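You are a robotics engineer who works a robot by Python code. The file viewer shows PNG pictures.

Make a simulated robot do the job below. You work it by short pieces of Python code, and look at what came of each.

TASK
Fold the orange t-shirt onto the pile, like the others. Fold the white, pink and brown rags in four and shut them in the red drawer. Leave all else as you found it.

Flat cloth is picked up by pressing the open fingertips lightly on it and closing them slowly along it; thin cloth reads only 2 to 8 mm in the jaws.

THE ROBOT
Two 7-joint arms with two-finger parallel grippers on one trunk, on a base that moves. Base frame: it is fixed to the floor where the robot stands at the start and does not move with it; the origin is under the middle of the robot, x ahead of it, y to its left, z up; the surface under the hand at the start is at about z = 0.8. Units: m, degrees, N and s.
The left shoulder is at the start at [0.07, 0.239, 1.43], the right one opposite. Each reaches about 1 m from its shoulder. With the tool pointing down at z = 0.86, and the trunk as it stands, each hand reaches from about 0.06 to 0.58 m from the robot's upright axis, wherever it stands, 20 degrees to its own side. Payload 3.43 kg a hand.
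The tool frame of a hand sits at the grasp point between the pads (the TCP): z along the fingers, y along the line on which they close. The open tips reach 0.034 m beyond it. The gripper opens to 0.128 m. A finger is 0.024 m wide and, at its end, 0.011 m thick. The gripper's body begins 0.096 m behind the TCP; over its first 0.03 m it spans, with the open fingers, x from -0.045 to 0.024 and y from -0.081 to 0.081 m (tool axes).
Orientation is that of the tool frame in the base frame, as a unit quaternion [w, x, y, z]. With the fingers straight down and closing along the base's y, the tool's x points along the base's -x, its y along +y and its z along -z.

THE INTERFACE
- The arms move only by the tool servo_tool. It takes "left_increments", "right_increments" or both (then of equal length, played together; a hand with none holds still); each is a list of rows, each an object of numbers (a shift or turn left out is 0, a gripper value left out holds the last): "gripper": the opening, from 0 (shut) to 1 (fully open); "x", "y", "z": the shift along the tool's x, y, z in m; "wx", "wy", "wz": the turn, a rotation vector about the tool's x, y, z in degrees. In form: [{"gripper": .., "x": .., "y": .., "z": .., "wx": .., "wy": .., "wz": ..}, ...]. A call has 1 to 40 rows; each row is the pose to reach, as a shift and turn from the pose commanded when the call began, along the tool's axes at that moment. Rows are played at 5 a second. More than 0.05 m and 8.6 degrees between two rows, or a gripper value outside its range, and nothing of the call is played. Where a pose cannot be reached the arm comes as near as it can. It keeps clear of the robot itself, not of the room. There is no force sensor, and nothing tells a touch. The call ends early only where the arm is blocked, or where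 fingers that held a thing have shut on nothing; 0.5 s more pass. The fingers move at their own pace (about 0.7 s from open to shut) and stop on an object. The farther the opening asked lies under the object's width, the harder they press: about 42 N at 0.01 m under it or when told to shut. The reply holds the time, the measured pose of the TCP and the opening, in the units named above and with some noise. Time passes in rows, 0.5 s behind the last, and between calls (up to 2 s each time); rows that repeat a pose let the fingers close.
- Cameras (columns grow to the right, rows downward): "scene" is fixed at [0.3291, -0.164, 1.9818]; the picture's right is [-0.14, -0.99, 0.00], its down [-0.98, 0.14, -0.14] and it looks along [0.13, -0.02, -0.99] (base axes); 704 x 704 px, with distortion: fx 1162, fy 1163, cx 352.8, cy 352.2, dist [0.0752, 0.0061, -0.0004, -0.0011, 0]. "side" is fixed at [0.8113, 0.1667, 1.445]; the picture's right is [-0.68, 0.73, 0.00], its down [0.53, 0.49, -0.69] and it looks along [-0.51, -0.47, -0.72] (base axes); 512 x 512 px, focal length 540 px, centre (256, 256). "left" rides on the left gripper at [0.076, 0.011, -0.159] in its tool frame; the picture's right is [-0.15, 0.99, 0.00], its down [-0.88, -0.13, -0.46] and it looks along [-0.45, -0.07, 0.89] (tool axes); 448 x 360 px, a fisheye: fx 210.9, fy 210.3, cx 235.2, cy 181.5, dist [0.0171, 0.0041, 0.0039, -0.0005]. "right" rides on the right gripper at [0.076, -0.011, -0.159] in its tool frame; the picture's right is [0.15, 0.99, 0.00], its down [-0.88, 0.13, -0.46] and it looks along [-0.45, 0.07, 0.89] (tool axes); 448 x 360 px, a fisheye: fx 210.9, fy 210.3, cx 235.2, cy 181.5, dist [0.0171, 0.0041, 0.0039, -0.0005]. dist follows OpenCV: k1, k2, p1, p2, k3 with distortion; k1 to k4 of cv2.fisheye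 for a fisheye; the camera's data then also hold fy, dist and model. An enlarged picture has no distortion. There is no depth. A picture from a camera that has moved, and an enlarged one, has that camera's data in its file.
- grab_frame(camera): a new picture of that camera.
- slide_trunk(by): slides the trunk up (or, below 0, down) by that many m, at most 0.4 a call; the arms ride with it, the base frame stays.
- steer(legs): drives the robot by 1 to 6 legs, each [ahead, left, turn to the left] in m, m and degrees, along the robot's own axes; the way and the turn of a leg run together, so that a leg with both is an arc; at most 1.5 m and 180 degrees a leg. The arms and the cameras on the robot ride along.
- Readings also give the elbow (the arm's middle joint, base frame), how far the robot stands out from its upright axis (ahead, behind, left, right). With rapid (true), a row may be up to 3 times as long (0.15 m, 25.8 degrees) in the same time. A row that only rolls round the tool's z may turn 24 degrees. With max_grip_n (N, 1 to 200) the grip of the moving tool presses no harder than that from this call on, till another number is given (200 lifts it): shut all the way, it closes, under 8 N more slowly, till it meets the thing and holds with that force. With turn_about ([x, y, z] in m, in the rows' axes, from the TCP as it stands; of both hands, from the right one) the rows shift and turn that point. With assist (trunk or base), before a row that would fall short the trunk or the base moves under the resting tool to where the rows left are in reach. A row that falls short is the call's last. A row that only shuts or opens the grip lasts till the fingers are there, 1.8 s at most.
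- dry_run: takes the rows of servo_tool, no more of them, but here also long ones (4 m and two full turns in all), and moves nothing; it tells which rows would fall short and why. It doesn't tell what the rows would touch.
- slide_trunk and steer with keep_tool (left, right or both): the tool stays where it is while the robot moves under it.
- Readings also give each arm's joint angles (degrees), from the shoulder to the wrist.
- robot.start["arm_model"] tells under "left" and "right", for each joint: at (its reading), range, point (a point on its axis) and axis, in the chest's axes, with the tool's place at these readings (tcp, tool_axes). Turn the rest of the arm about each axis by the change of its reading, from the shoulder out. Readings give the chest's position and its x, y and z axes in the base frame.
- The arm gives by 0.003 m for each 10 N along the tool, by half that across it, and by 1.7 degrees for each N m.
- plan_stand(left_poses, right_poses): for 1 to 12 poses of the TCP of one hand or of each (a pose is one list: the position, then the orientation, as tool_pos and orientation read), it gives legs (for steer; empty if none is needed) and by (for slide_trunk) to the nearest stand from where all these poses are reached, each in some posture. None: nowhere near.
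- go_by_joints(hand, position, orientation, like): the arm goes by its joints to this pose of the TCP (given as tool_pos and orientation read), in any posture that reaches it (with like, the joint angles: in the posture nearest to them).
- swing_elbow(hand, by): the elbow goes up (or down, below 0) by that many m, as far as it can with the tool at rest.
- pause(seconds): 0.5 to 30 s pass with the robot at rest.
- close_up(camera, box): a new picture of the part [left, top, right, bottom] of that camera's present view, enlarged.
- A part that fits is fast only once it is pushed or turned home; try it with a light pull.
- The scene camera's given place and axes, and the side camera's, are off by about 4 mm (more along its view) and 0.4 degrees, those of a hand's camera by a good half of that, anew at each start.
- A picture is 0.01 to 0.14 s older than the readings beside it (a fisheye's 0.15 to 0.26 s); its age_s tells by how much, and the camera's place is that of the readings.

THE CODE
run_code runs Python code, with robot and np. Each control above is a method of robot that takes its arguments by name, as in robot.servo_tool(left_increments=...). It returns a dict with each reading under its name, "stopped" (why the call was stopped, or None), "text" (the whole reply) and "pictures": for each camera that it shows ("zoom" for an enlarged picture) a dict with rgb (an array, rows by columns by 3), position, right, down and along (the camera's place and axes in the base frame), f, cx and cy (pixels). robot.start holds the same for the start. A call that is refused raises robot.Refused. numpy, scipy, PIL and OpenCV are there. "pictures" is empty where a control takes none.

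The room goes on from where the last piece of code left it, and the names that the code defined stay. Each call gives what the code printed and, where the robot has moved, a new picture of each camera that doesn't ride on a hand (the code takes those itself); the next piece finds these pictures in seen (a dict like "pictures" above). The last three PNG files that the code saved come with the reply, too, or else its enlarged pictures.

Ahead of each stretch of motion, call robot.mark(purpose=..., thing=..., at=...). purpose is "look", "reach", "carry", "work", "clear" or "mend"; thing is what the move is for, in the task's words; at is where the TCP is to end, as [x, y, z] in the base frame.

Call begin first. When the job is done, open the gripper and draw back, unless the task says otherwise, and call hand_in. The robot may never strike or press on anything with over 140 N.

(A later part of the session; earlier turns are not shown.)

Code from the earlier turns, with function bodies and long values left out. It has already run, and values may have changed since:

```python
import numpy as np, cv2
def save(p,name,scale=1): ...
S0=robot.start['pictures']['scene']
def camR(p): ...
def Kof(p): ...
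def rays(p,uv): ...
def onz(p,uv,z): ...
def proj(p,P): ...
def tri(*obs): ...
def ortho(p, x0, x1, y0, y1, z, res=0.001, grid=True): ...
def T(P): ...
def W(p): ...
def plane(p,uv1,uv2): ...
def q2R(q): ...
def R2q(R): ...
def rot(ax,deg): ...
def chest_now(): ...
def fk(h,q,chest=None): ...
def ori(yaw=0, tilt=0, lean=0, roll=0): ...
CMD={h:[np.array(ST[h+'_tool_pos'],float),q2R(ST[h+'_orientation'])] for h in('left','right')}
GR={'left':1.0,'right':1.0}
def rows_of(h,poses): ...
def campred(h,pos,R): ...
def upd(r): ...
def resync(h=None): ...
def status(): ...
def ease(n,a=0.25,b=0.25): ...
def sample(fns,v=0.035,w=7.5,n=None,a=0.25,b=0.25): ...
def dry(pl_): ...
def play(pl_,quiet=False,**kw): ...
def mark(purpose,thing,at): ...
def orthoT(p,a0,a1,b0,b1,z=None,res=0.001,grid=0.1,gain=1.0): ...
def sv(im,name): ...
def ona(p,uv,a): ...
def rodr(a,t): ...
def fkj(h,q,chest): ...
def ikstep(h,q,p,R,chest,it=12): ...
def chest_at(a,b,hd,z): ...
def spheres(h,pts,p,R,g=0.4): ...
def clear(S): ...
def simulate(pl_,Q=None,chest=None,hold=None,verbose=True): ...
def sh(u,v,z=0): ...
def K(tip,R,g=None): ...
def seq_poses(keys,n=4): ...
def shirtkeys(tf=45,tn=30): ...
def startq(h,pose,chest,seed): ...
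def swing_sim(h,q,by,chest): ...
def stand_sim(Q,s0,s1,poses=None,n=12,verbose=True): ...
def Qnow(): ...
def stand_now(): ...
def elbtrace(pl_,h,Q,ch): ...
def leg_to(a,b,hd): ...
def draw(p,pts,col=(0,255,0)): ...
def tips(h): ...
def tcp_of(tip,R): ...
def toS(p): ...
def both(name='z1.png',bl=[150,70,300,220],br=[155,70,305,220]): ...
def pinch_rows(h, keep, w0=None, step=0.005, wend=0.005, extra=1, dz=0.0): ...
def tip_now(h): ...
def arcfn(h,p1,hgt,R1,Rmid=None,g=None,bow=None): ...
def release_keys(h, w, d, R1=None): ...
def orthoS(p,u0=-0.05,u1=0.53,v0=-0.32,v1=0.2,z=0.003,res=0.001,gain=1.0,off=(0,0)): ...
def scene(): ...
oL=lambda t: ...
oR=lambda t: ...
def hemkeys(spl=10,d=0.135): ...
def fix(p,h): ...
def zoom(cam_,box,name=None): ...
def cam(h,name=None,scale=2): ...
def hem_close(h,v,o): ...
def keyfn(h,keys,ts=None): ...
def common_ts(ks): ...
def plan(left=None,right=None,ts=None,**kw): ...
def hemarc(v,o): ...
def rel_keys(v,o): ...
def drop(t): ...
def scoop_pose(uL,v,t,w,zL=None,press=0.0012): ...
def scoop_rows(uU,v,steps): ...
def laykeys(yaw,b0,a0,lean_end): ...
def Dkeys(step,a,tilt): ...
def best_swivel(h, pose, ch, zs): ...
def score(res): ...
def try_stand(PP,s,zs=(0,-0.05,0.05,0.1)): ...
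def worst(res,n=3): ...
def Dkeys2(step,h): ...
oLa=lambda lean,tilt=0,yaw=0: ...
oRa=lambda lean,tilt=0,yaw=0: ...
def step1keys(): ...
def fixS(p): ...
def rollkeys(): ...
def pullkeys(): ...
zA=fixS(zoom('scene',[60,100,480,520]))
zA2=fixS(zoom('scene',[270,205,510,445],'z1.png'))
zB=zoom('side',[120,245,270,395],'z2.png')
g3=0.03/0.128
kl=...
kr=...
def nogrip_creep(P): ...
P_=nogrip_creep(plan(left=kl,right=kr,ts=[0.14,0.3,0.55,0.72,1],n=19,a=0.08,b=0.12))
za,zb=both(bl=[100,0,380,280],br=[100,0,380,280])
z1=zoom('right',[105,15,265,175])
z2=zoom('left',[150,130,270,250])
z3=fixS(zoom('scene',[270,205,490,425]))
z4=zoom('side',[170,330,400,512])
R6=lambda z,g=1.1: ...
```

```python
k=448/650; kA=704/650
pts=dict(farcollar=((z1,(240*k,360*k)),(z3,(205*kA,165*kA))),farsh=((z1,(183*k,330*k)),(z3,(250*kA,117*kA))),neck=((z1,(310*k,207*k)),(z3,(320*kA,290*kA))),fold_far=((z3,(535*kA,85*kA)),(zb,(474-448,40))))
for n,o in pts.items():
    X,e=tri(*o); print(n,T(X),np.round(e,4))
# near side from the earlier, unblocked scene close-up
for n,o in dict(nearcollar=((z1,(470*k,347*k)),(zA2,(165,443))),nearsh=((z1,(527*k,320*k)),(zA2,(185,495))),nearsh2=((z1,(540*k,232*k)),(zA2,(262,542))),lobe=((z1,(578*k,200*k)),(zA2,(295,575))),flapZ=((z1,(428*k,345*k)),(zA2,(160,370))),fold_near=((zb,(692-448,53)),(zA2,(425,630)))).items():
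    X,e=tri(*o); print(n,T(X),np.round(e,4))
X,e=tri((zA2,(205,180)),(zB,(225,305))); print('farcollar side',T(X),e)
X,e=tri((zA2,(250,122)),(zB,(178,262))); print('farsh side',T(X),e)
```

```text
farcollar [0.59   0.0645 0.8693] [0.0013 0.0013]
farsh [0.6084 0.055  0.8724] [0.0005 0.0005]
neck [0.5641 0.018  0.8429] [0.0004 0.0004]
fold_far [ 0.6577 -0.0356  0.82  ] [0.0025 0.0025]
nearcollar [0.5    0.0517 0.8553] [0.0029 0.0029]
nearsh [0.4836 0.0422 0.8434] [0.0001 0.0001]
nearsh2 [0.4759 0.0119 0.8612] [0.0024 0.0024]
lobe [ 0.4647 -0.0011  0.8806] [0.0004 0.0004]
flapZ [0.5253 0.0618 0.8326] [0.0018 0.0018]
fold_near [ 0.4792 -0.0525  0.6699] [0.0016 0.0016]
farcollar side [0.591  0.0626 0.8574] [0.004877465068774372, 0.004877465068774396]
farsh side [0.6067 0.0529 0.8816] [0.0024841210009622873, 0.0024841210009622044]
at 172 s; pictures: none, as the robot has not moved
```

```python
gc=0.012/0.128; g34=0.034/0.128
kl=[K((0.629,0.155,0.88),oLa(-17,8),gc),K((0.628,0.152,0.857),oLa(-18,5),gc),K((0.565,0.150,0.856),oLa(-18,5),gc),K((0.575,0.12,0.90),oLa(-22,9),g34),K((0.611,0.052,0.905),oLa(-27,9),g34)]
kr=[K((0.45,0.07,0.92),oRa(22,8),g34),K((0.44,0.05,0.915),oRa(22,10),g34),K((0.43,0.03,0.91),oRa(22,10),g34),K((0.45,0.025,0.90),oRa(19,8),g34),K((0.484,0.02,0.89),oRa(15,6),g34)]
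P_=plan(left=kl,right=kr,ts=[0.17,0.3,0.58,0.76,1],n=17,a=0.1,b=0.15); Q,res=simulate(P_)
mark('work','orange t-shirt',T(P_['left'][-1][0]))
r=play(P_)
za,zb=both(bl=[150,70,310,230],br=[150,60,310,220])
```

```text
sim 17 rows: {'left shelf': (0.043, 4, 'wrist'), 'arms': (0.032, 16, 'body/body')}
   left [ 25.  44. -36. 116.  51. -77. -16.] elbow [0.4434 0.4725 1.0779]
   right [ 47.   6. -71. 101.  52. -91. -34.] elbow [ 0.2416 -0.294   1.0755]
t 175.6 stopped None robot [0.0017 0.0997] -26.8 chest z 1.3597
  left tcp [0.6054 0.0563 0.9401] cmd [0.6057 0.0574 0.9399] rerr 0.1 w 0.0348 elb [0.44   0.4685 1.079 ] [24.5, 44.1, -35.7, 117.2, 50.8, -77.3, -15.6]
  right tcp [0.4807 0.0213 0.9254] cmd [0.4804 0.0219 0.9255] rerr 0.2 w 0.0333 elb [ 0.2416 -0.2929  1.074 ] [46.7, 4.9, -71.0, 100.4, 51.4, -91.6, -34.1]
at 176 s; pictures: scene, side, z1.png
```

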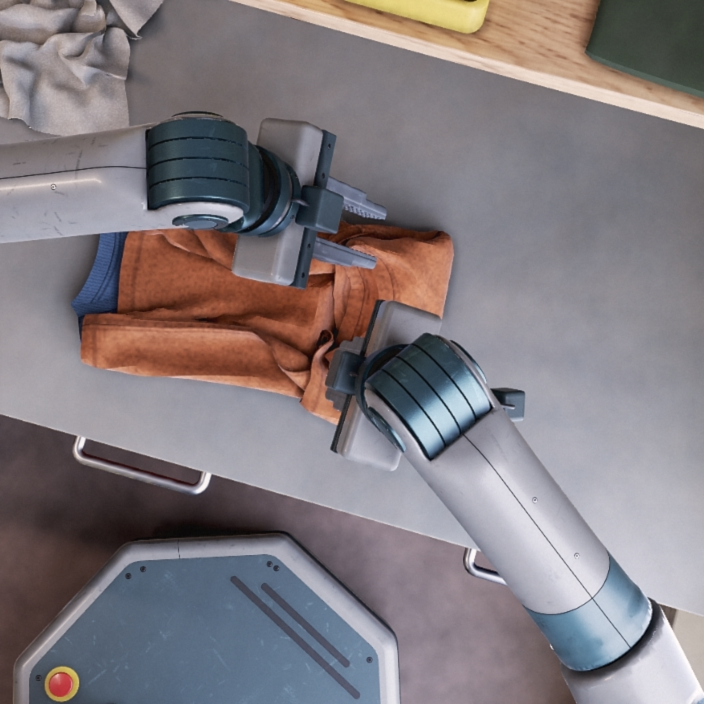

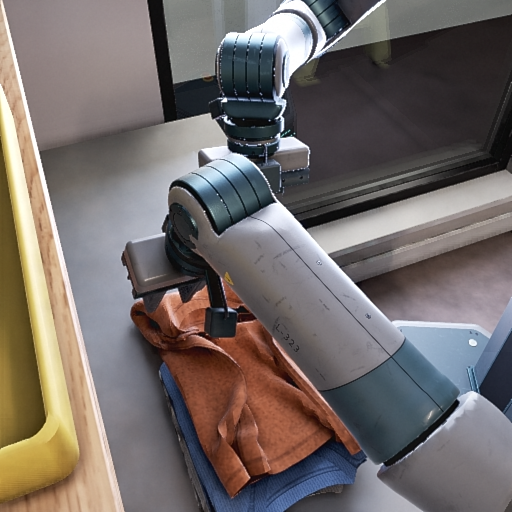

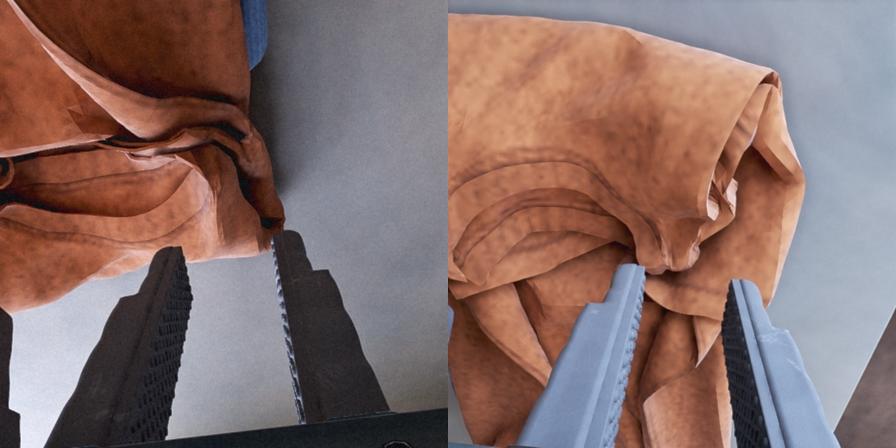

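```python
zb2=zoom('right',[200,105,280,185]); za2=zoom('left',[185,100,265,180]); sv(np.hstack([cv2.resize(za2['rgb'],(672,672)),cv2.resize(zb2['rgb'],(672,672))]),'z1.png')
for n,o in dict(ridge=((z1,(540*k,232*k)),(zb,(712-448,218))),sh=((z1,(527*k,322*k)),(zb,(697-448,262))),col=((z1,(482*k,347*k)),(zb,(657-448,274))),lobe=((z1,(578*k,195*k)),(zb,(739-448,188))),low=((z1,(622*k,400*k)),(zb,(768-448,305))),lowc=((z1,(646*k,170*k)),(zb,(805-448,180))),
   farcollar=((z1,(240*k,360*k)),(za,(172,158))),farsh=((z1,(183*k,330*k)),(za,(207,180)))).items():
    X,e=tri(*o); print(n,T(X),np.round(e,4))
```

```text
ridge [0.4799 0.0132 0.8518] [0.0002 0.0002]
sh [0.484  0.0434 0.8423] [0.0003 0.0003]
col [0.5033 0.0564 0.8393] [0.0014 0.0014]
lobe [0.4704 0.005  0.834 ] [0.0001 0.0001]
low [0.4421 0.071  0.8301] [0.0003 0.0003]
lowc [ 0.446  -0.0069  0.846 ] [0.0034 0.0034]
farcollar [0.5948 0.0655 0.8647] [0.0006 0.0006]
farsh [0.6087 0.0553 0.8713] [0.0008 0.0008]
at 176 s; pictures: z1.png
```

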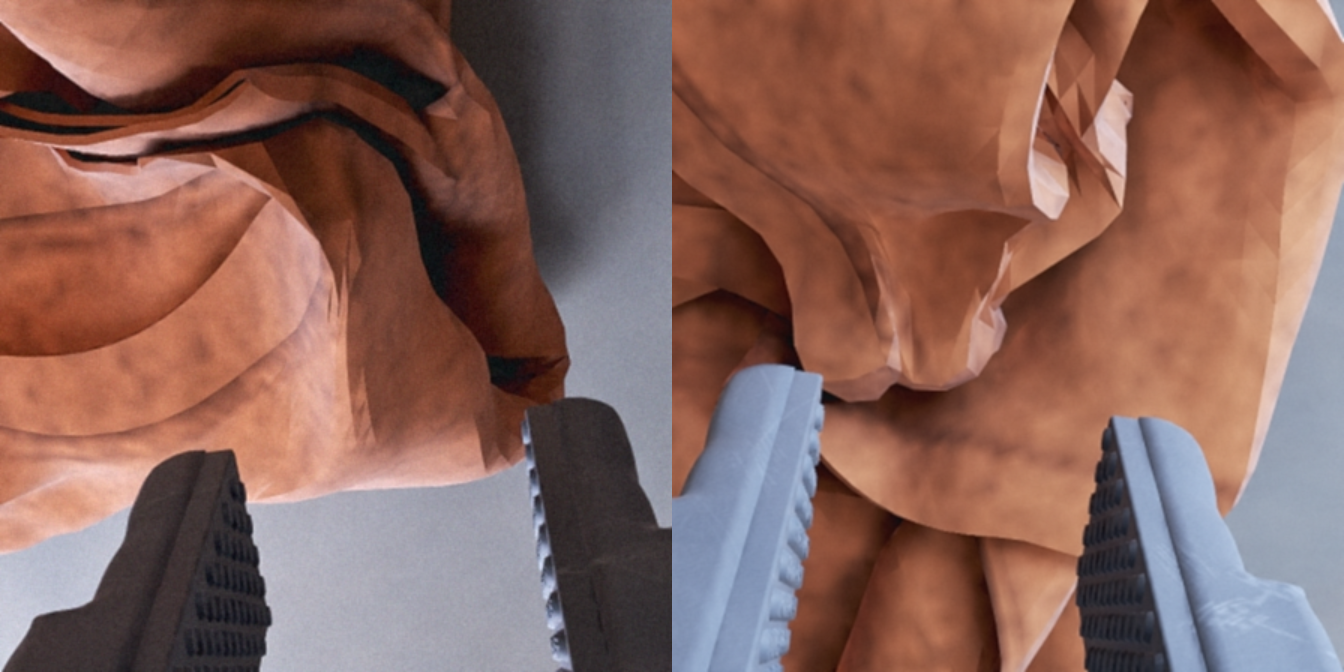

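```python
g32=0.031/0.128
kl=[K((0.611,0.051,0.875),oLa(-26,5),g32),K((0.611,0.051,0.8555),oLa(-26,4),g32)]
kr=[K((0.486,0.022,0.853),oRa(15,3),g32),K((0.486,0.022,0.830),oRa(15,2),g32)]
P_=plan(left=kl,right=kr,ts=[0.58,1],n=6,a=0.2,b=0.45); Q,res=simulate(P_)
mark('reach','orange t-shirt',T(P_['left'][-1][0]))
r=play(P_)
za,zb=both('z0.png',bl=[180,90,290,200],br=[170,90,280,200])
```

```text
sim 6 rows: {'arms': (0.028, 2, 'body/body')}
   left [ 24.  42. -37. 108.  55. -74. -23.] elbow [0.4391 0.4616 1.0682]
   right [ 45.   4. -73.  91.  52. -87. -41.] elbow [ 0.2357 -0.2778  1.0616]
t 177.2 stopped None robot [0.0017 0.0997] -26.8 chest z 1.3597
  left tcp [0.6082 0.0544 0.8904] cmd [0.6086 0.056  0.8908] rerr 0.3 w 0.0314 elb [0.4356 0.4589 1.069 ] [24.0, 42.3, -37.6, 108.9, 54.1, -73.8, -22.0]
  right tcp [0.4851 0.0232 0.8656] cmd [0.4848 0.0238 0.8657] rerr 0.4 w 0.0303 elb [ 0.2365 -0.2765  1.061 ] [44.6, 3.4, -73.0, 90.6, 51.8, -87.1, -39.7]
at 177 s; pictures: scene, side, z0.png
```

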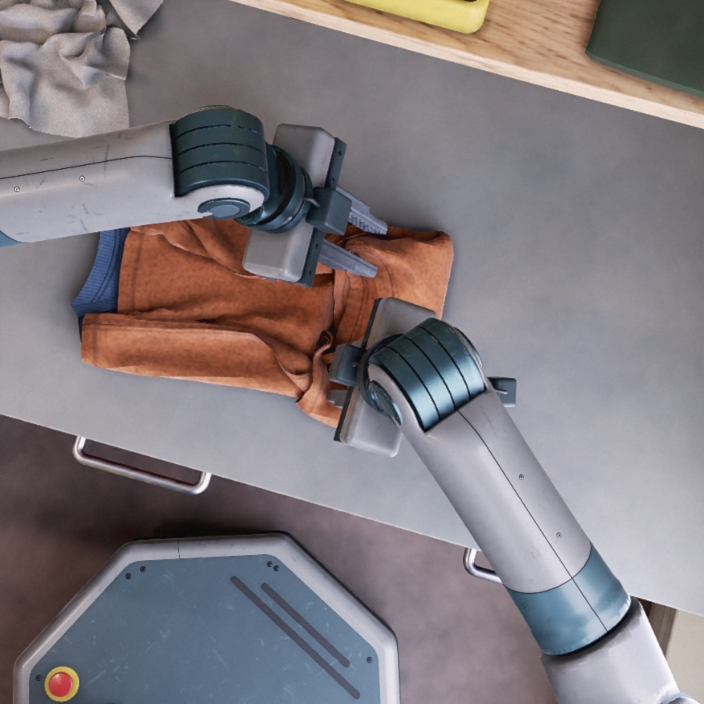

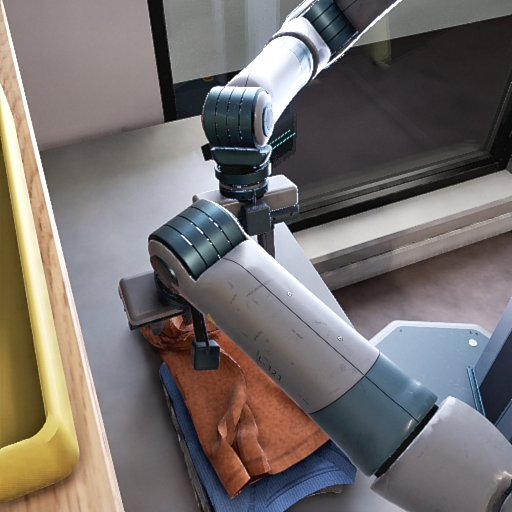

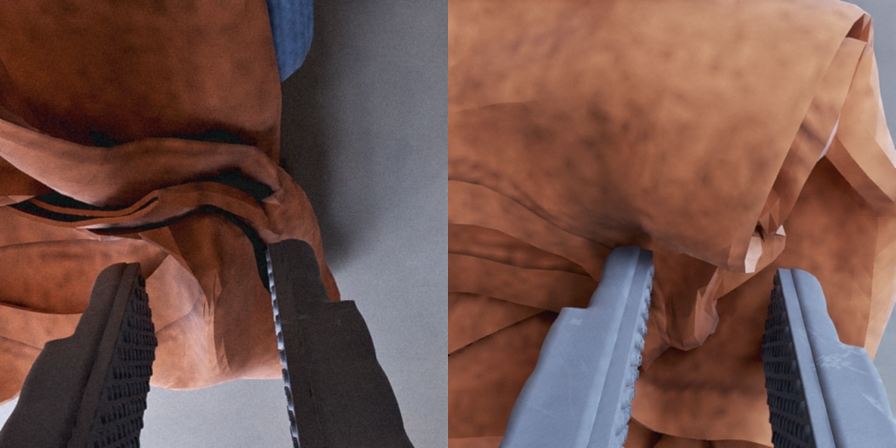

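```python
def close_rows(h,d,w0=None,step=0.006):
    p,R=CMD[h]; w0=w0 or GR[h]*0.128; n=max(1,int(round((w0-0.009)/step))); ws=list(np.linspace(w0,0.009,n+1)[1:])+[0.0]
    return [(p+W(d)*(i+1)/len(ws),R,w/0.128) for i,w in enumerate(ws)]
mark('work','orange t-shirt',T(CMD['left'][0]))
r=play(dict(left=close_rows('left',[0,-0.005,-0.003]),right=close_rows('right',[0.003,0,-0.004])))
za,zb=both('z0.png',bl=[180,90,290,200],br=[170,90,280,200])
print(tip_now('left'),tip_now('right'))
```

```text
t 178.8 stopped None robot [0.0017 0.0997] -26.8 chest z 1.3597
  left tcp [0.6086 0.0503 0.8878] cmd [0.6086 0.051  0.8878] rerr 0.3 w 0.003 elb [0.4363 0.4548 1.067 ] [24.3, 41.8, -37.9, 108.2, 54.2, -73.8, -22.2]
  right tcp [0.4876 0.0231 0.8622] cmd [0.4878 0.0238 0.8617] rerr 0.3 w 0.003 elb [ 0.2361 -0.2756  1.06  ] [44.5, 3.3, -73.0, 89.9, 51.6, -86.5, -40.2]
[0.611  0.046  0.8525] [0.489 0.022 0.826]
at 179 s; pictures: scene, side, z0.png
```

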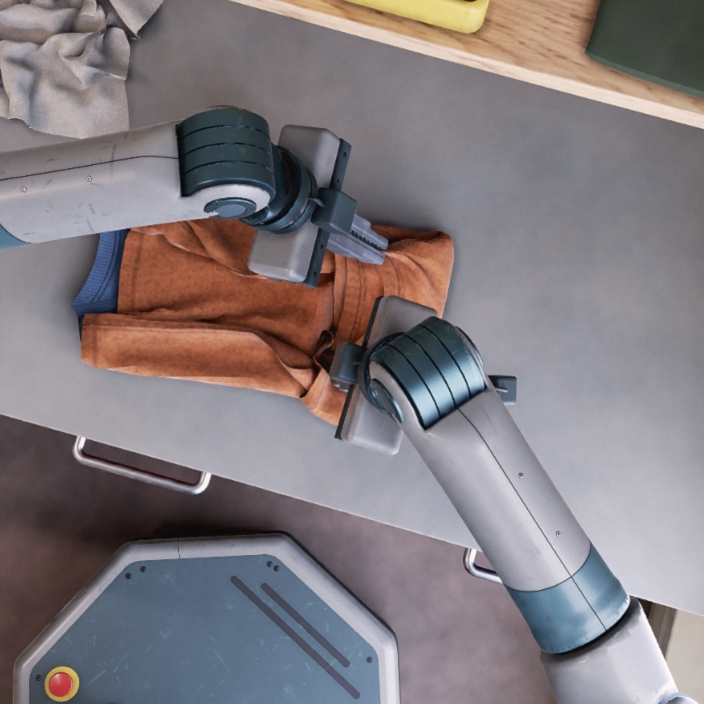

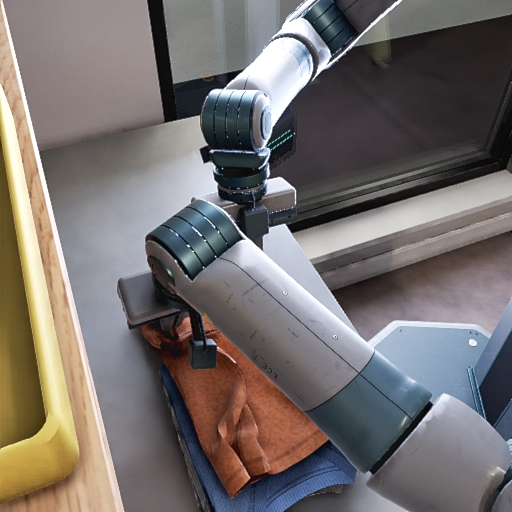

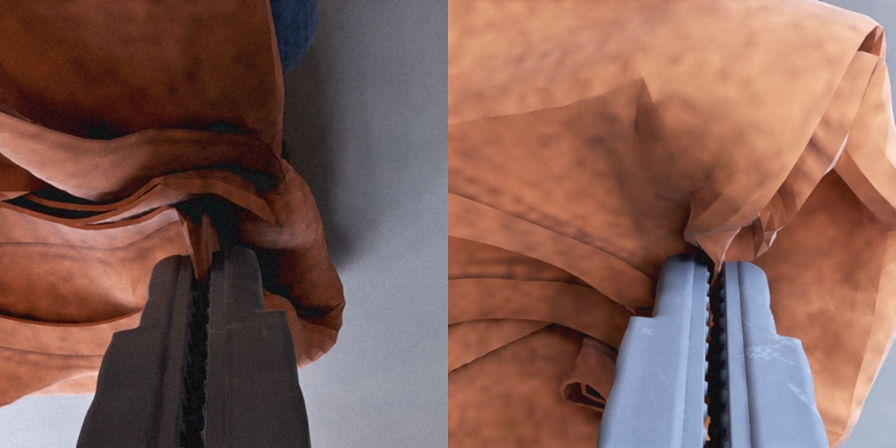

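```python
kl=[K((0.612,0.035,0.91),oLa(-25,13)),K((0.612,0.03,0.99),oLa(-22,25)),K((0.611,0.075,1.06),oLa(-16,31))]
kr=[K((0.486,0.015,0.895),oRa(16,12)),K((0.484,0.018,0.982),oRa(19,24)),K((0.483,0.062,1.052),oRa(26,30))]
P_=plan(left=kl,right=kr,v=0.022,a=0.2,b=0.25); Q,res=simulate(P_)
mark('work','orange t-shirt',T(P_['left'][-1][0]))
r=play(P_)
za,zb=both(bl=[100,0,380,280],br=[100,0,380,280])
```

```text
sim 14 rows: {'left lim': (4.896, 13, 'j6'), 'arms': (0.014, 11, 'body/body')}
   left [  39.   41.  -40.  138.   35. -110.   -0.] elbow [0.5013 0.4203 1.1133]
   right [ 47.   6. -65. 127.  38. -94. -17.] elbow [ 0.2437 -0.2956  1.0783]
t 182.1 stopped None robot [0.0017 0.0997] -26.8 chest z 1.3582
  left tcp [0.5933 0.0716 1.091 ] cmd [0.5935 0.0725 1.091 ] rerr 0.2 w 0.003 elb [0.5135 0.4291 1.141 ] [43.9, 44.2, -46.6, 138.8, 37.3, -106.9, 5.2]
  right tcp [0.4665 0.0588 1.0828] cmd [0.466  0.059  1.0833] rerr 0.3 w 0.0026 elb [ 0.2483 -0.2931  1.08  ] [47.8, 4.5, -66.1, 126.3, 37.2, -94.4, -15.7]
at 183 s; pictures: scene, side, z1.png
```

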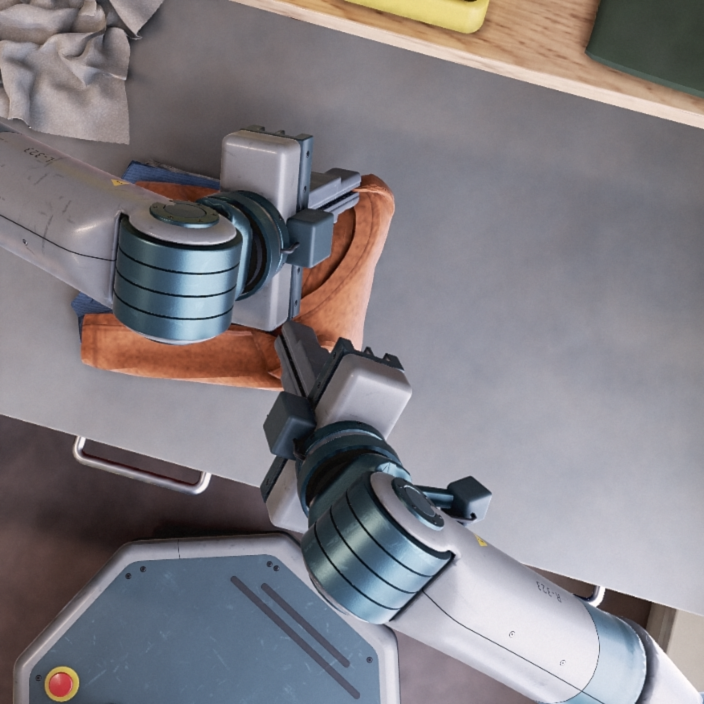

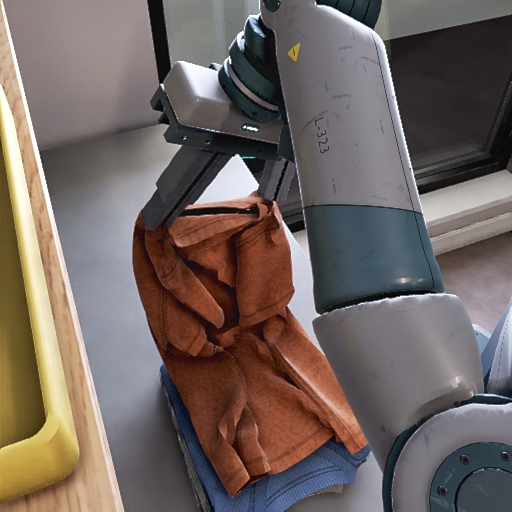

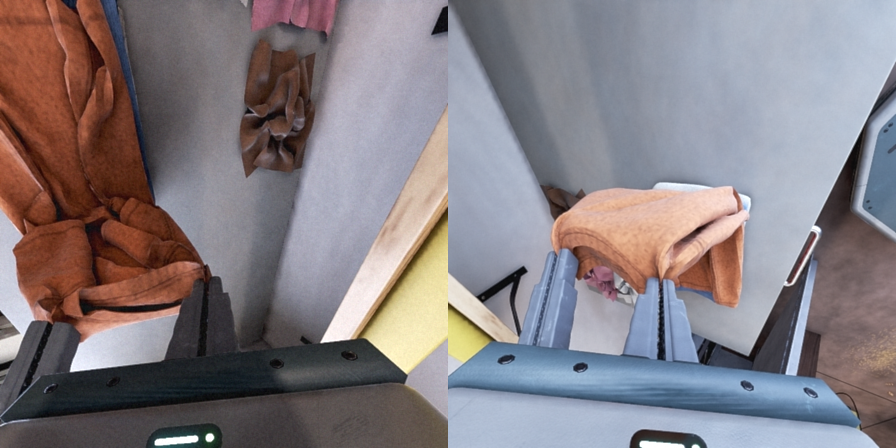

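```python
kl=[K((0.608,0.17,1.035),oLa(-5,22)),K((0.605,0.245,0.975),oLa(2,15)),K((0.603,0.282,0.91),oLa(2,9)),K((0.603,0.289,0.882),oLa(0,6))]
kr=[K((0.48,0.157,1.03),oRa(33,22)),K((0.476,0.233,0.97),oRa(38,14)),K((0.474,0.27,0.905),oRa(38,8)),K((0.474,0.277,0.878),oRa(36,4))]
P_=plan(left=kl,right=kr,v=0.02,a=0.2,b=0.3); Q,res=simulate(P_); dry(P_)
```

```text
sim 20 rows: {'left lim': (5.56, 1, 'j4'), 'left shelf': (0.04, 13, 'body'), 'right lim': (9.382, 19, 'j2'), 'arms': (0.012, 19, 'body/body')}
   left [ 24.  68. -45. 119.  58. -82. -20.] elbow [0.4333 0.5944 1.2024]
   right [ 38. -14. -74.  84.  51. -73. -34.] elbow [ 0.2478 -0.1377  1.0403]
20 rows: every row is in reach
at 183 s; pictures: scene, side
```

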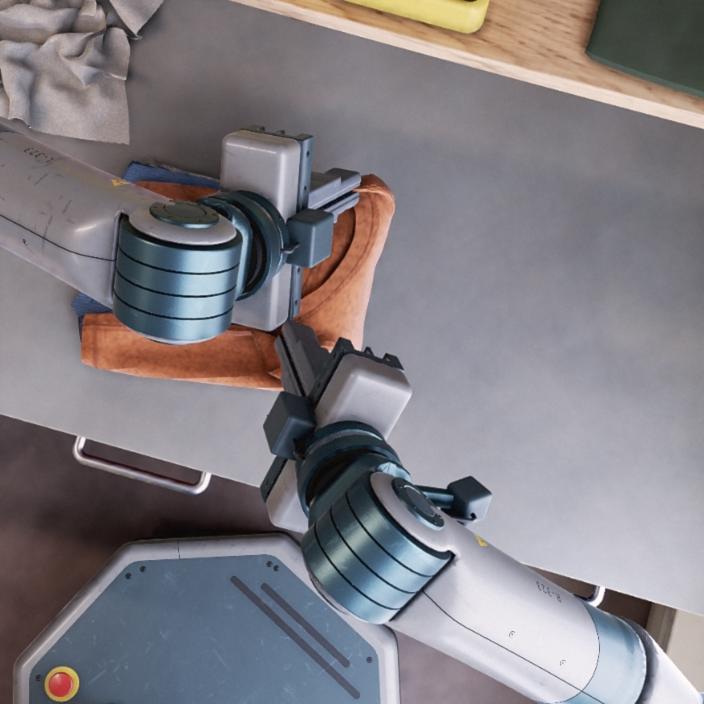

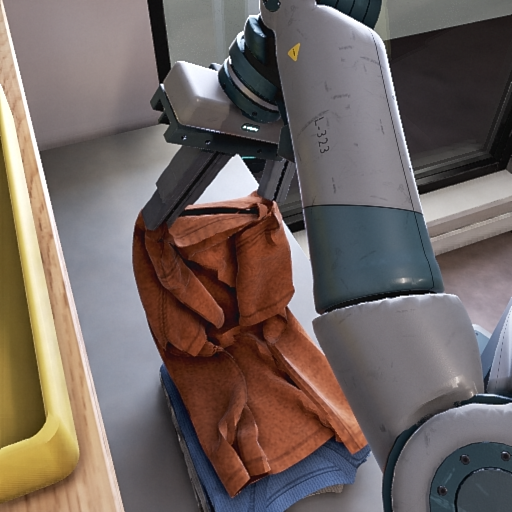

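```python
mark('work','orange t-shirt',T(P_['left'][-1][0]))
r=play(P_)
za,zb=both(bl=[100,20,380,300],br=[100,0,380,280])
sv(orthoT(fixS(scene()),0.38,0.72,-0.02,0.38,z=0.865,res=0.0005,grid=0.05),'o1.png')
```

```text
t 187.6 stopped None robot [0.0017 0.0997] -26.8 chest z 1.3595
  left tcp [0.5996 0.2878 0.9158] cmd [0.5994 0.289  0.9158] rerr 0.2 w 0.003 elb [0.4337 0.5906 1.212 ] [26.2, 69.1, -48.3, 119.5, 57.5, -80.3, -18.3]
  right tcp [0.4723 0.2656 0.912 ] cmd [0.4716 0.266  0.9119] rerr 0.4 w 0.0026 elb [ 0.2556 -0.1453  1.05  ] [39.7, -13.7, -76.8, 83.5, 51.9, -70.7, -32.0]
at 190 s; pictures: scene, side, z1.png, o1.png
```

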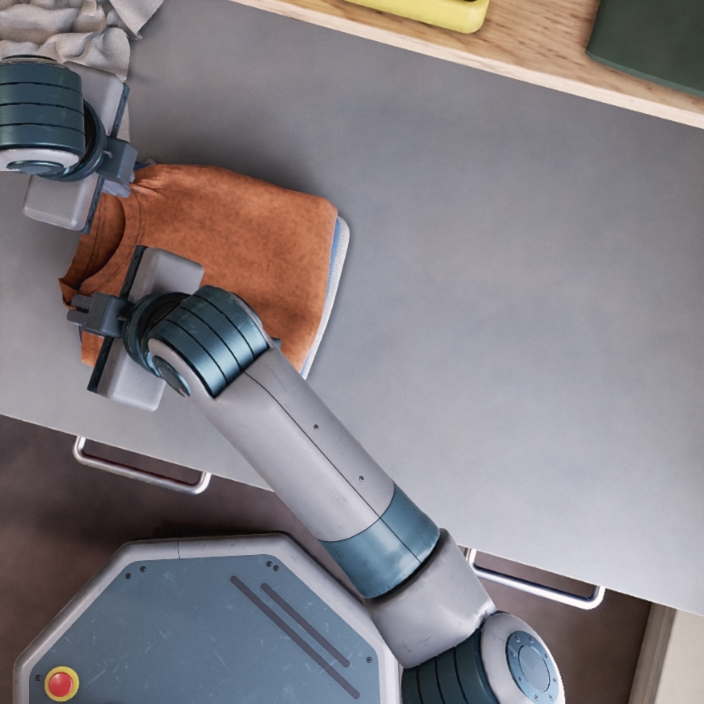

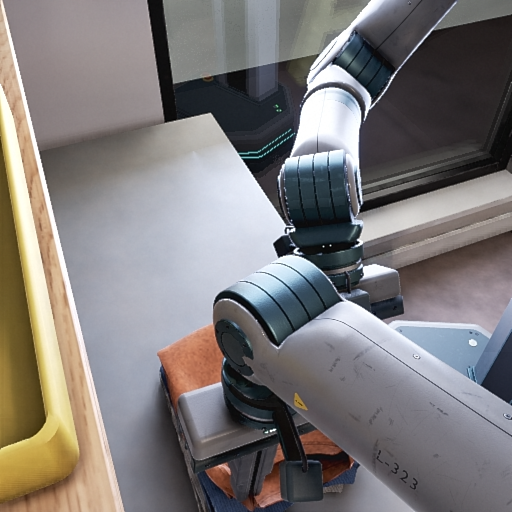

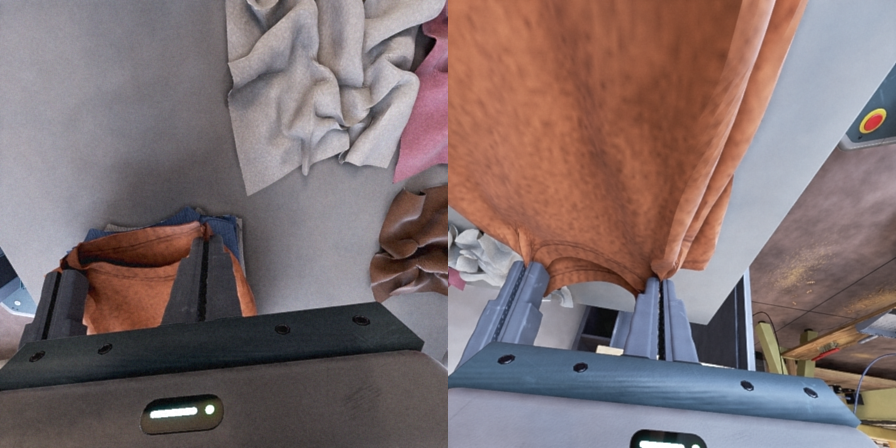

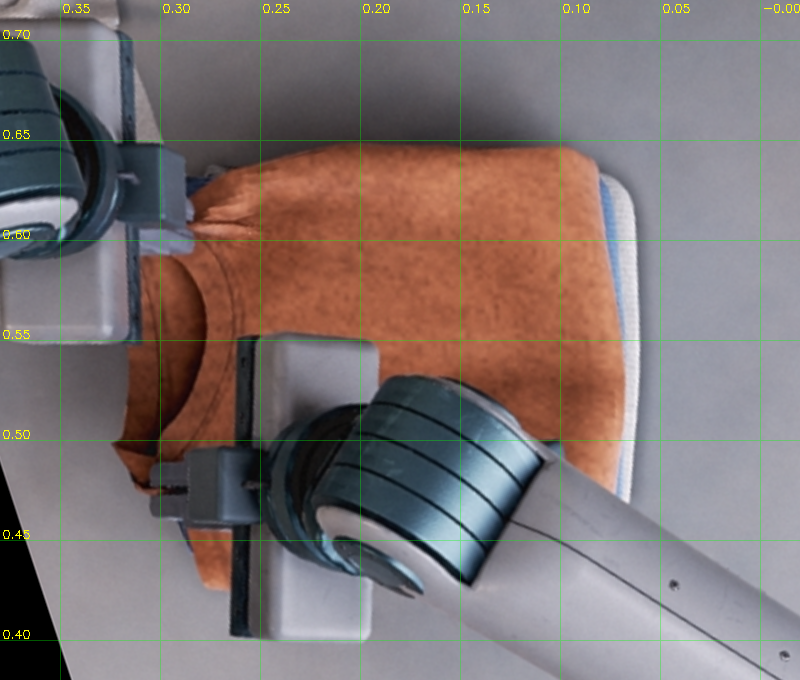

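```python
kl=[K((0.603,0.284,0.866),oLa(0,4),0),K((0.616,0.284,0.866),oLa(0,3),g3),K((0.648,0.282,0.8635),oLa(-1,5),g3),K((0.64,0.27,0.905),oLa(-5,16),g3),K((0.63,0.27,0.96),oLa(-8,30),g3)]
kr=[K((0.474,0.270,0.865),oRa(36,2),0),K((0.461,0.270,0.865),oRa(36,0),g3),K((0.43,0.268,0.8625),oRa(36,0),g3),K((0.425,0.245,0.905),oRa(34,3),g3),K((0.40,0.14,0.96),oRa(24,8),g3)]
P_=nogrip_creep(plan(left=kl,right=kr,ts=[0.14,0.3,0.55,0.74,1],n=19,a=0.08,b=0.12)); Q,res=simulate(P_)
mark('clear','orange t-shirt',T(P_['right'][-1][0]))
r=play(P_)
za,zb=both(bl=[60,20,340,300],br=[100,20,380,300])
sv(orthoT(fixS(scene()),0.38,0.72,-0.02,0.38,z=0.865,res=0.0005,grid=0.05),'o1.png')
```

```text
sim 19 rows: {'left lim': (8.513, 18, 'j4'), 'left shelf': (0.018, 9, 'wrist'), 'right lim': (10.26, 0, 'j2'), 'arms': (0.012, 0, 'body/body')}
   left [ 21.  75. -45. 135.  34. -75.  -1.] elbow [0.4187 0.6233 1.2394]
   right [ 46.   0. -76. 117.  51. -93. -14.] elbow [ 0.2541 -0.2509  1.0689]
t 194.7 stopped None robot [0.0017 0.0997] -26.8 chest z 1.3595
  left tcp [0.6129 0.2636 0.9897] cmd [0.613  0.265  0.9904] rerr 0.1 w 0.03 elb [0.4147 0.6182 1.241 ] [20.0, 74.7, -44.3, 135.6, 33.2, -74.2, -0.4]
  right tcp [0.3949 0.1359 0.9957] cmd [0.3953 0.1364 0.9952] rerr 0.1 w 0.03 elb [ 0.2565 -0.2501  1.069 ] [46.2, -0.9, -76.2, 116.5, 50.2, -92.8, -13.4]
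at 195 s; pictures: scene, side, z1.png, o1.png
```

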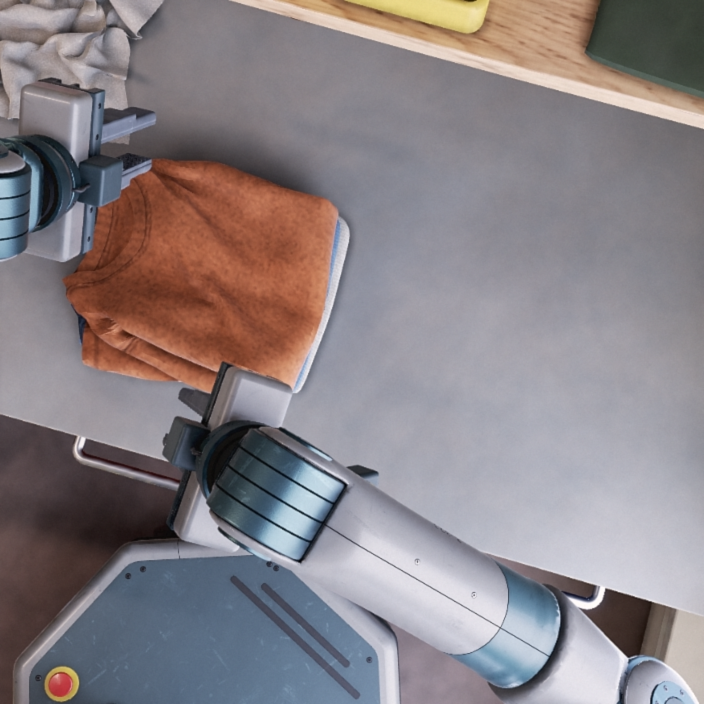

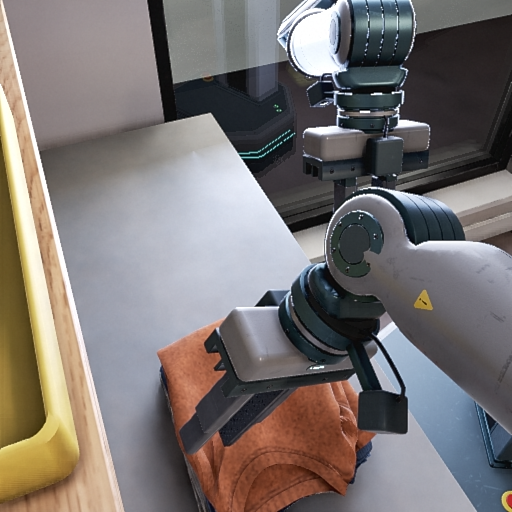

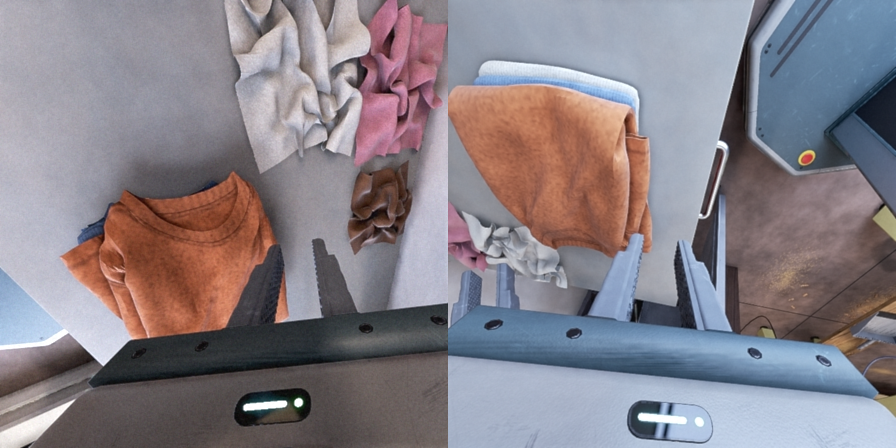

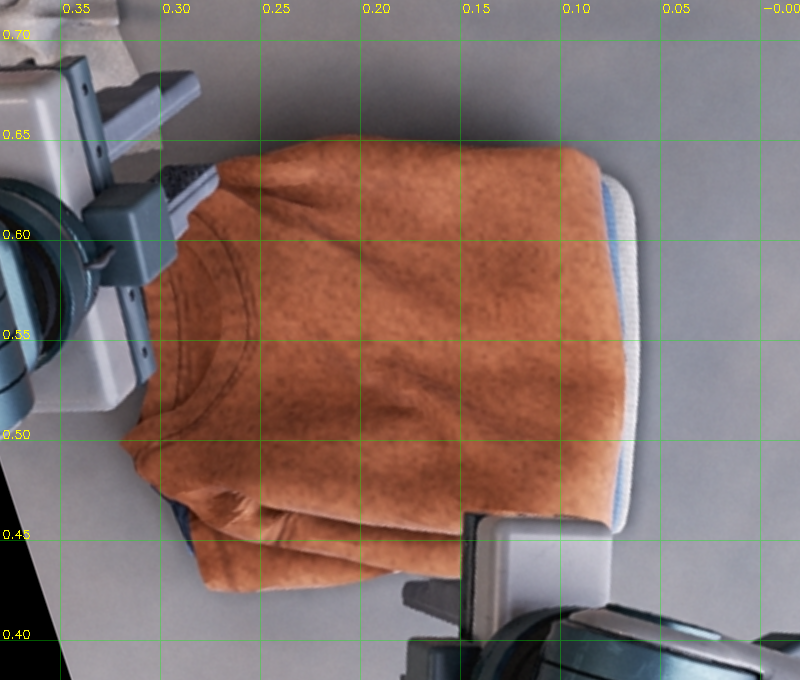

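```python
z1=zoom('right',[170,50,310,190]); z2=zoom('left',[90,115,260,285]); z3=fixS(zoom('scene',[50,140,360,450])); z4=zoom('side',[150,300,390,512])
R6=lambda z,g=1.1:cv2.resize(np.clip(z['rgb']*g,0,255).astype(np.uint8),(650,650))
sv(np.vstack([np.hstack([R6(z1),R6(z2,1.2)]),np.hstack([R6(z3),R6(z4)])]),'z1.png')
```

```text
at 195 s; pictures: z1.png
```

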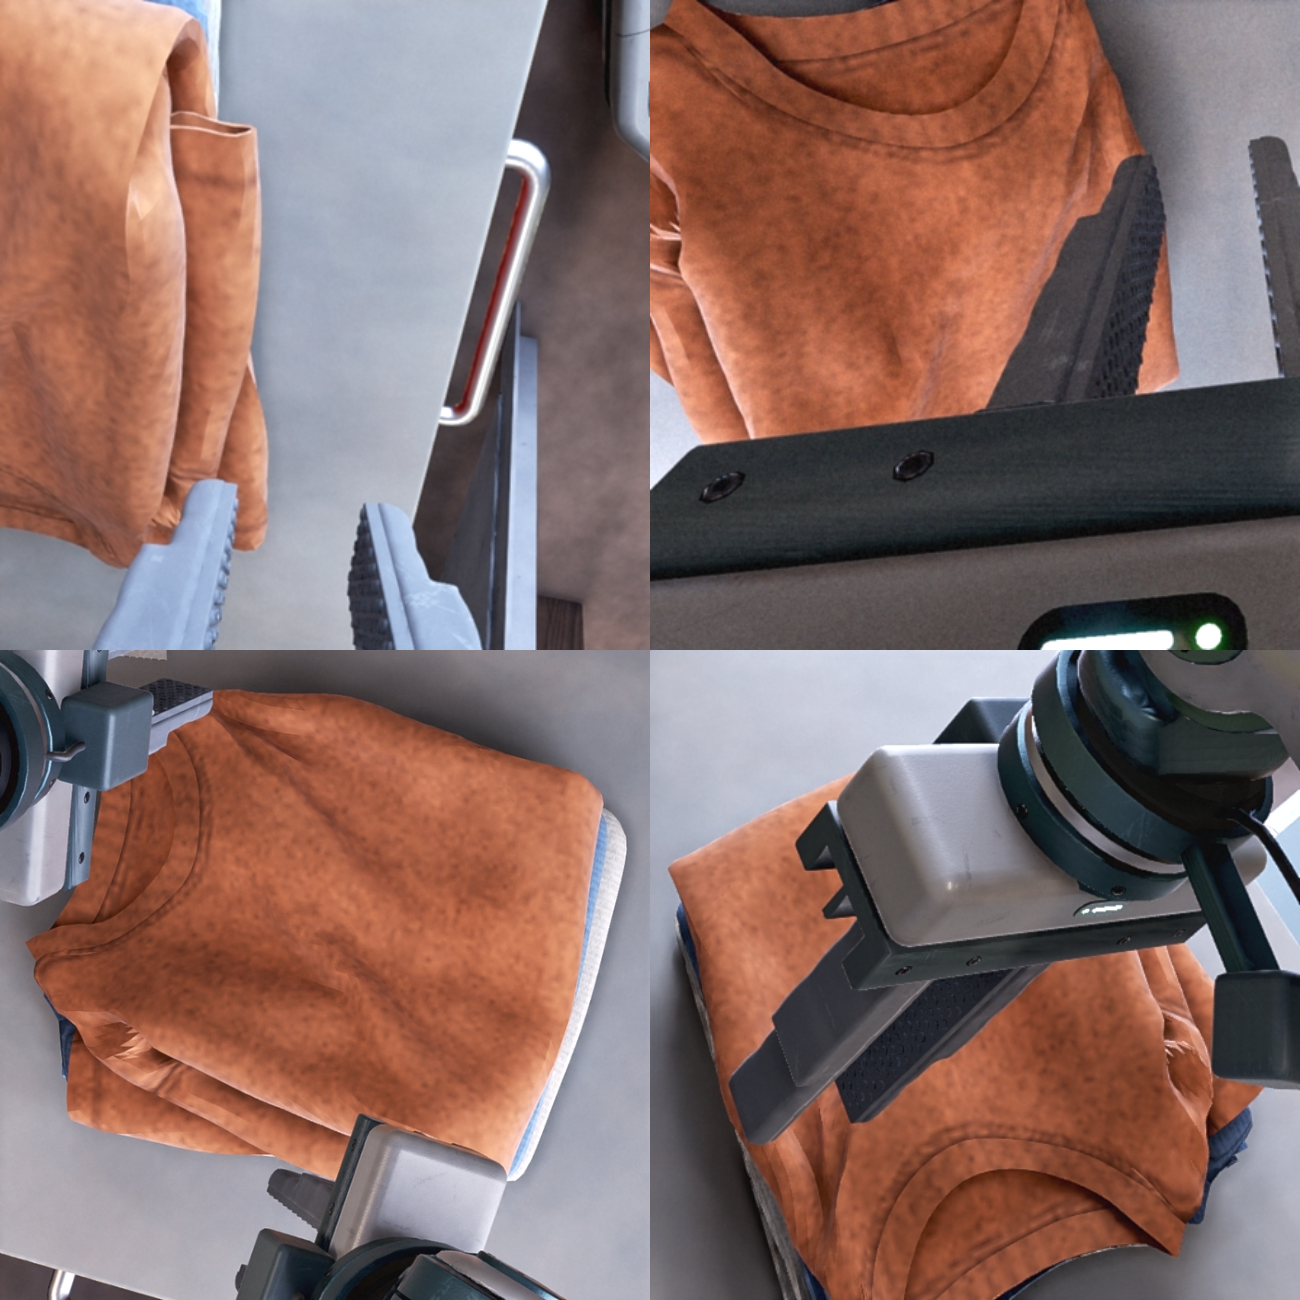

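```python
P_=plan(right=[K((0.385,0.125,0.91),oRa(12,24),0.0),K((0.40,0.125,0.868),oRa(4,38),0.0)],v=0.025,w=7); 
for i,(p,R,g) in enumerate(P_['right']): P_['right'][i]=(p,R,0.0)
Q,res=simulate(P_)
mark('mend','orange t-shirt',T(P_['right'][-1][0]))
r=play(P_)
z1b=zoom('right',[110,70,270,230]); z3b=fixS(zoom('scene',[70,260,330,520]))
sv(np.hstack([R6(z1b),R6(z3b)]),'z1.png')
```

```text
sim 7 rows: {'right trunk': (0.032, 6, '')}
   right [  42.   -2. -105.  117.    3.  -98.   -2.] elbow [ 0.2277 -0.2233  1.036 ]
t 196.5 stopped None robot [0.0017 0.0997] -26.8 chest z 1.3595
  left tcp [0.6131 0.2637 0.9896] cmd [0.613  0.265  0.9904] rerr 0.3 w 0.03 elb [0.4151 0.6173 1.24  ] [20.1, 74.6, -44.3, 135.5, 33.3, -74.3, -0.5]
  right tcp [0.3789 0.1277 0.8958] cmd [0.3791 0.1277 0.895 ] rerr 0.3 w 0.0 elb [ 0.2291 -0.2207  1.0359] [41.7, -2.8, -104.9, 116.2, 2.8, -98.6, -1.9]
at 196 s; pictures: scene, side, z1.png
```

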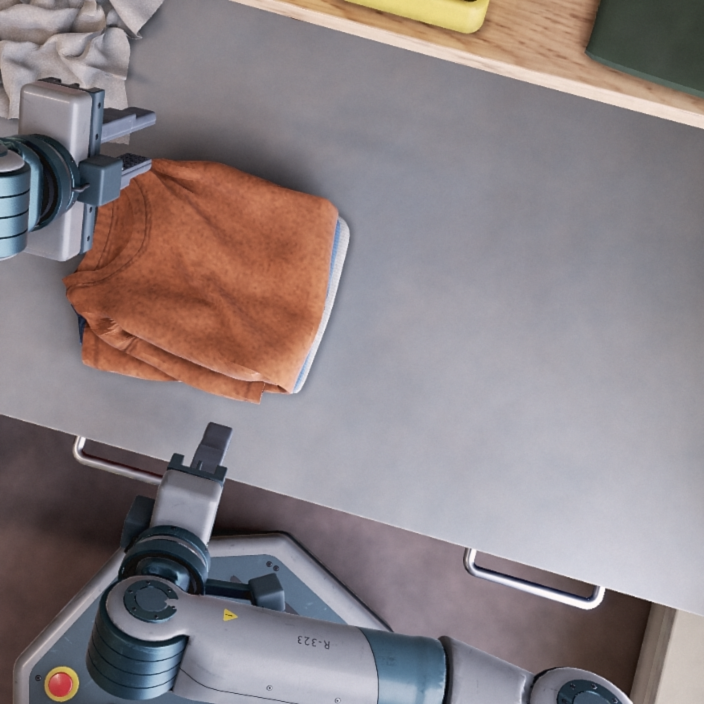

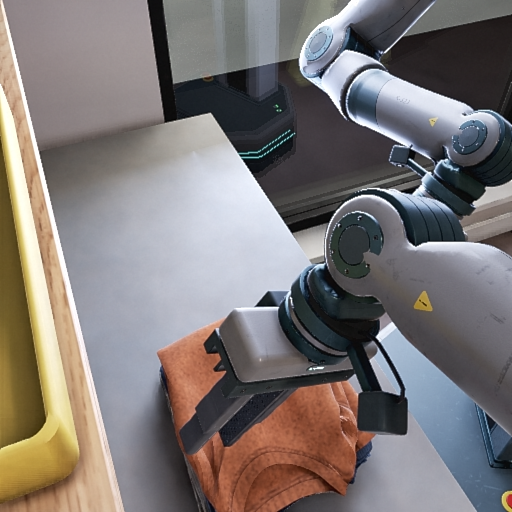

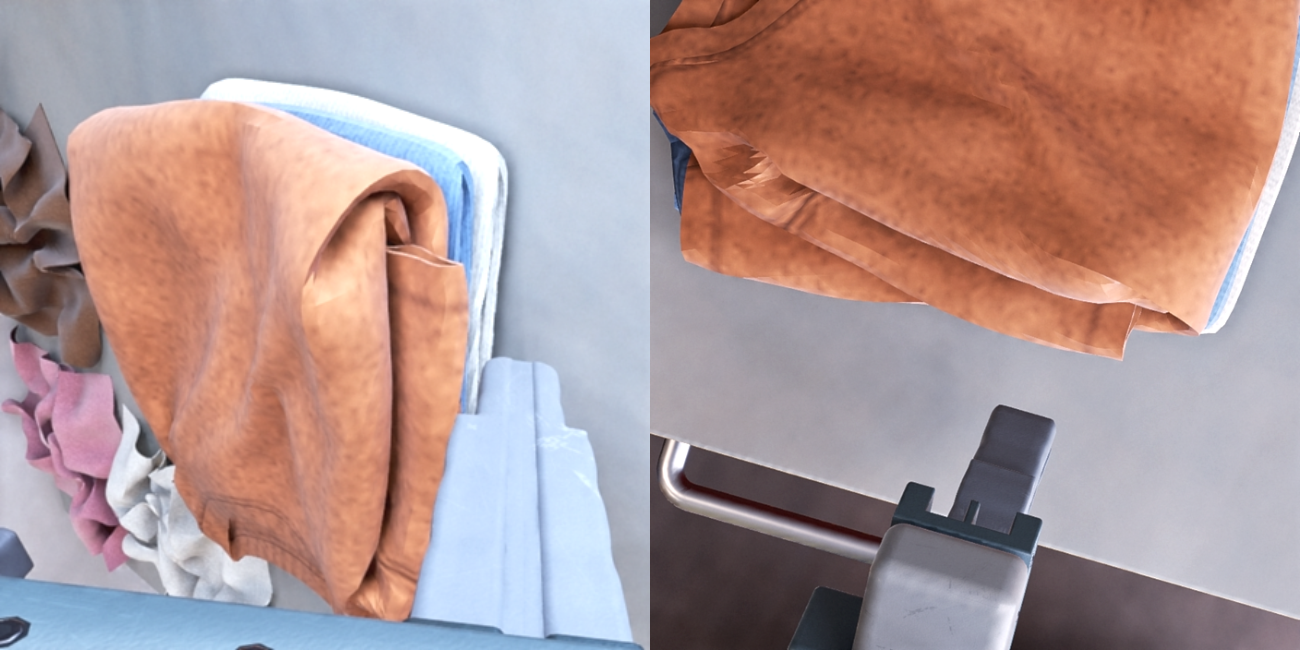

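```python
k=448/650; kA=704/650
for n,o in dict(cuff=((z1b,(463*k,265*k)),(z3b,(472*kA,360*kA))),cuff_r=((z1b,(463*k,265*k)),(z1,(255*k,127*k))),cuffin=((z1b,(389*k,248*k)),(z1,(173*k,122*k))),topedge=((z1b,(305*k,288*k)),(z1,(131*k,180*k))),foldc=((z1b,(425*k,172*k)),(z3b,(552*kA,333*kA))),foldtop=((z1b,(355*k,195*k)),(z1,(168*k,45*k))),
  hemc=((z1,(262*k,547*k)),(z3b,(33*kA,262*kA))),hemc2=((z2,(0,375*k)),(z3b,(33*kA,262*kA))),bar1=((z1,(540*k,160*k)),(S0,(205,489))),bar2=((z1,(466*k,416*k)),(S0,(77,457))) ).items():
    X,e=tri(*o); print(n,T(X),np.round(e,4))
print(T(onz(fixS(S0),[(205,489),(77,457)],0.72)))
```

```text
cuff [0.4347 0.1009 0.8584] [0.0012 0.0012]
cuff_r [0.4376 0.0997 0.855 ] [0.0011 0.0011]
cuffin [0.4587 0.0975 0.867 ] [0.0013 0.0013]
topedge [0.4618 0.1043 0.8965] [0.0036 0.0036]
foldc [0.4529 0.0753 0.8583] [0.0001 0.0001]
foldtop [0.4546 0.0769 0.8829] [0.0042 0.0042]
hemc [0.427  0.2791 0.8497] [0.0021 0.0021]
hemc2 [0.441  0.2484 0.9242] [0.0235 0.0235]
bar1 [0.3448 0.1418 0.731 ] [0.0034 0.0034]
bar2 [0.3413 0.2891 0.7081] [0.0018 0.0018]
[[0.3397 0.1464 0.72  ]
 [0.3353 0.2886 0.72  ]]
at 196 s; pictures: none, as the robot has not moved
```

```python
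o=oRa(3,40); o2=oRa(14,36)
kr=[K((0.418,0.108,0.859),o,0),K((0.467,0.108,0.860),o,0),K((0.415,0.125,0.862),o,0),K((0.41,0.168,0.860),oRa(6,39),0),K((0.458,0.168,0.861),oRa(6,39),0),K((0.405,0.185,0.862),oRa(9,38),0),K((0.402,0.250,0.852),o2,0),K((0.437,0.250,0.852),o2,0),K((0.405,0.23,0.875),oRa(14,28),0),K((0.43,0.15,0.945),oRa(10,12),0.09/0.128)]
P_=plan(right=kr,v=0.022,w=7,a=0.05,b=0.08); P_=nogrip_creep(P_); Q,res=simulate(P_); dry(P_)
```

```text
sim 36 rows: {'right lim': (9.333, 24, 'j2'), 'right trunk': (0.033, 0, '')}
   right [  48.   -9.  -81.  109.   42. -102.  -13.] elbow [ 0.2853 -0.1914  1.086 ]
36 rows: right hand would fall short: row 22, 23, 24, 25 (row 22: the arm would meet the robot's body; short by 0.006 m and 0.0 degrees; another posture of the arm reaches the last pose; with assist the robot looks for a place from which the rows are in reach)
at 196 s; pictures: scene, side
```

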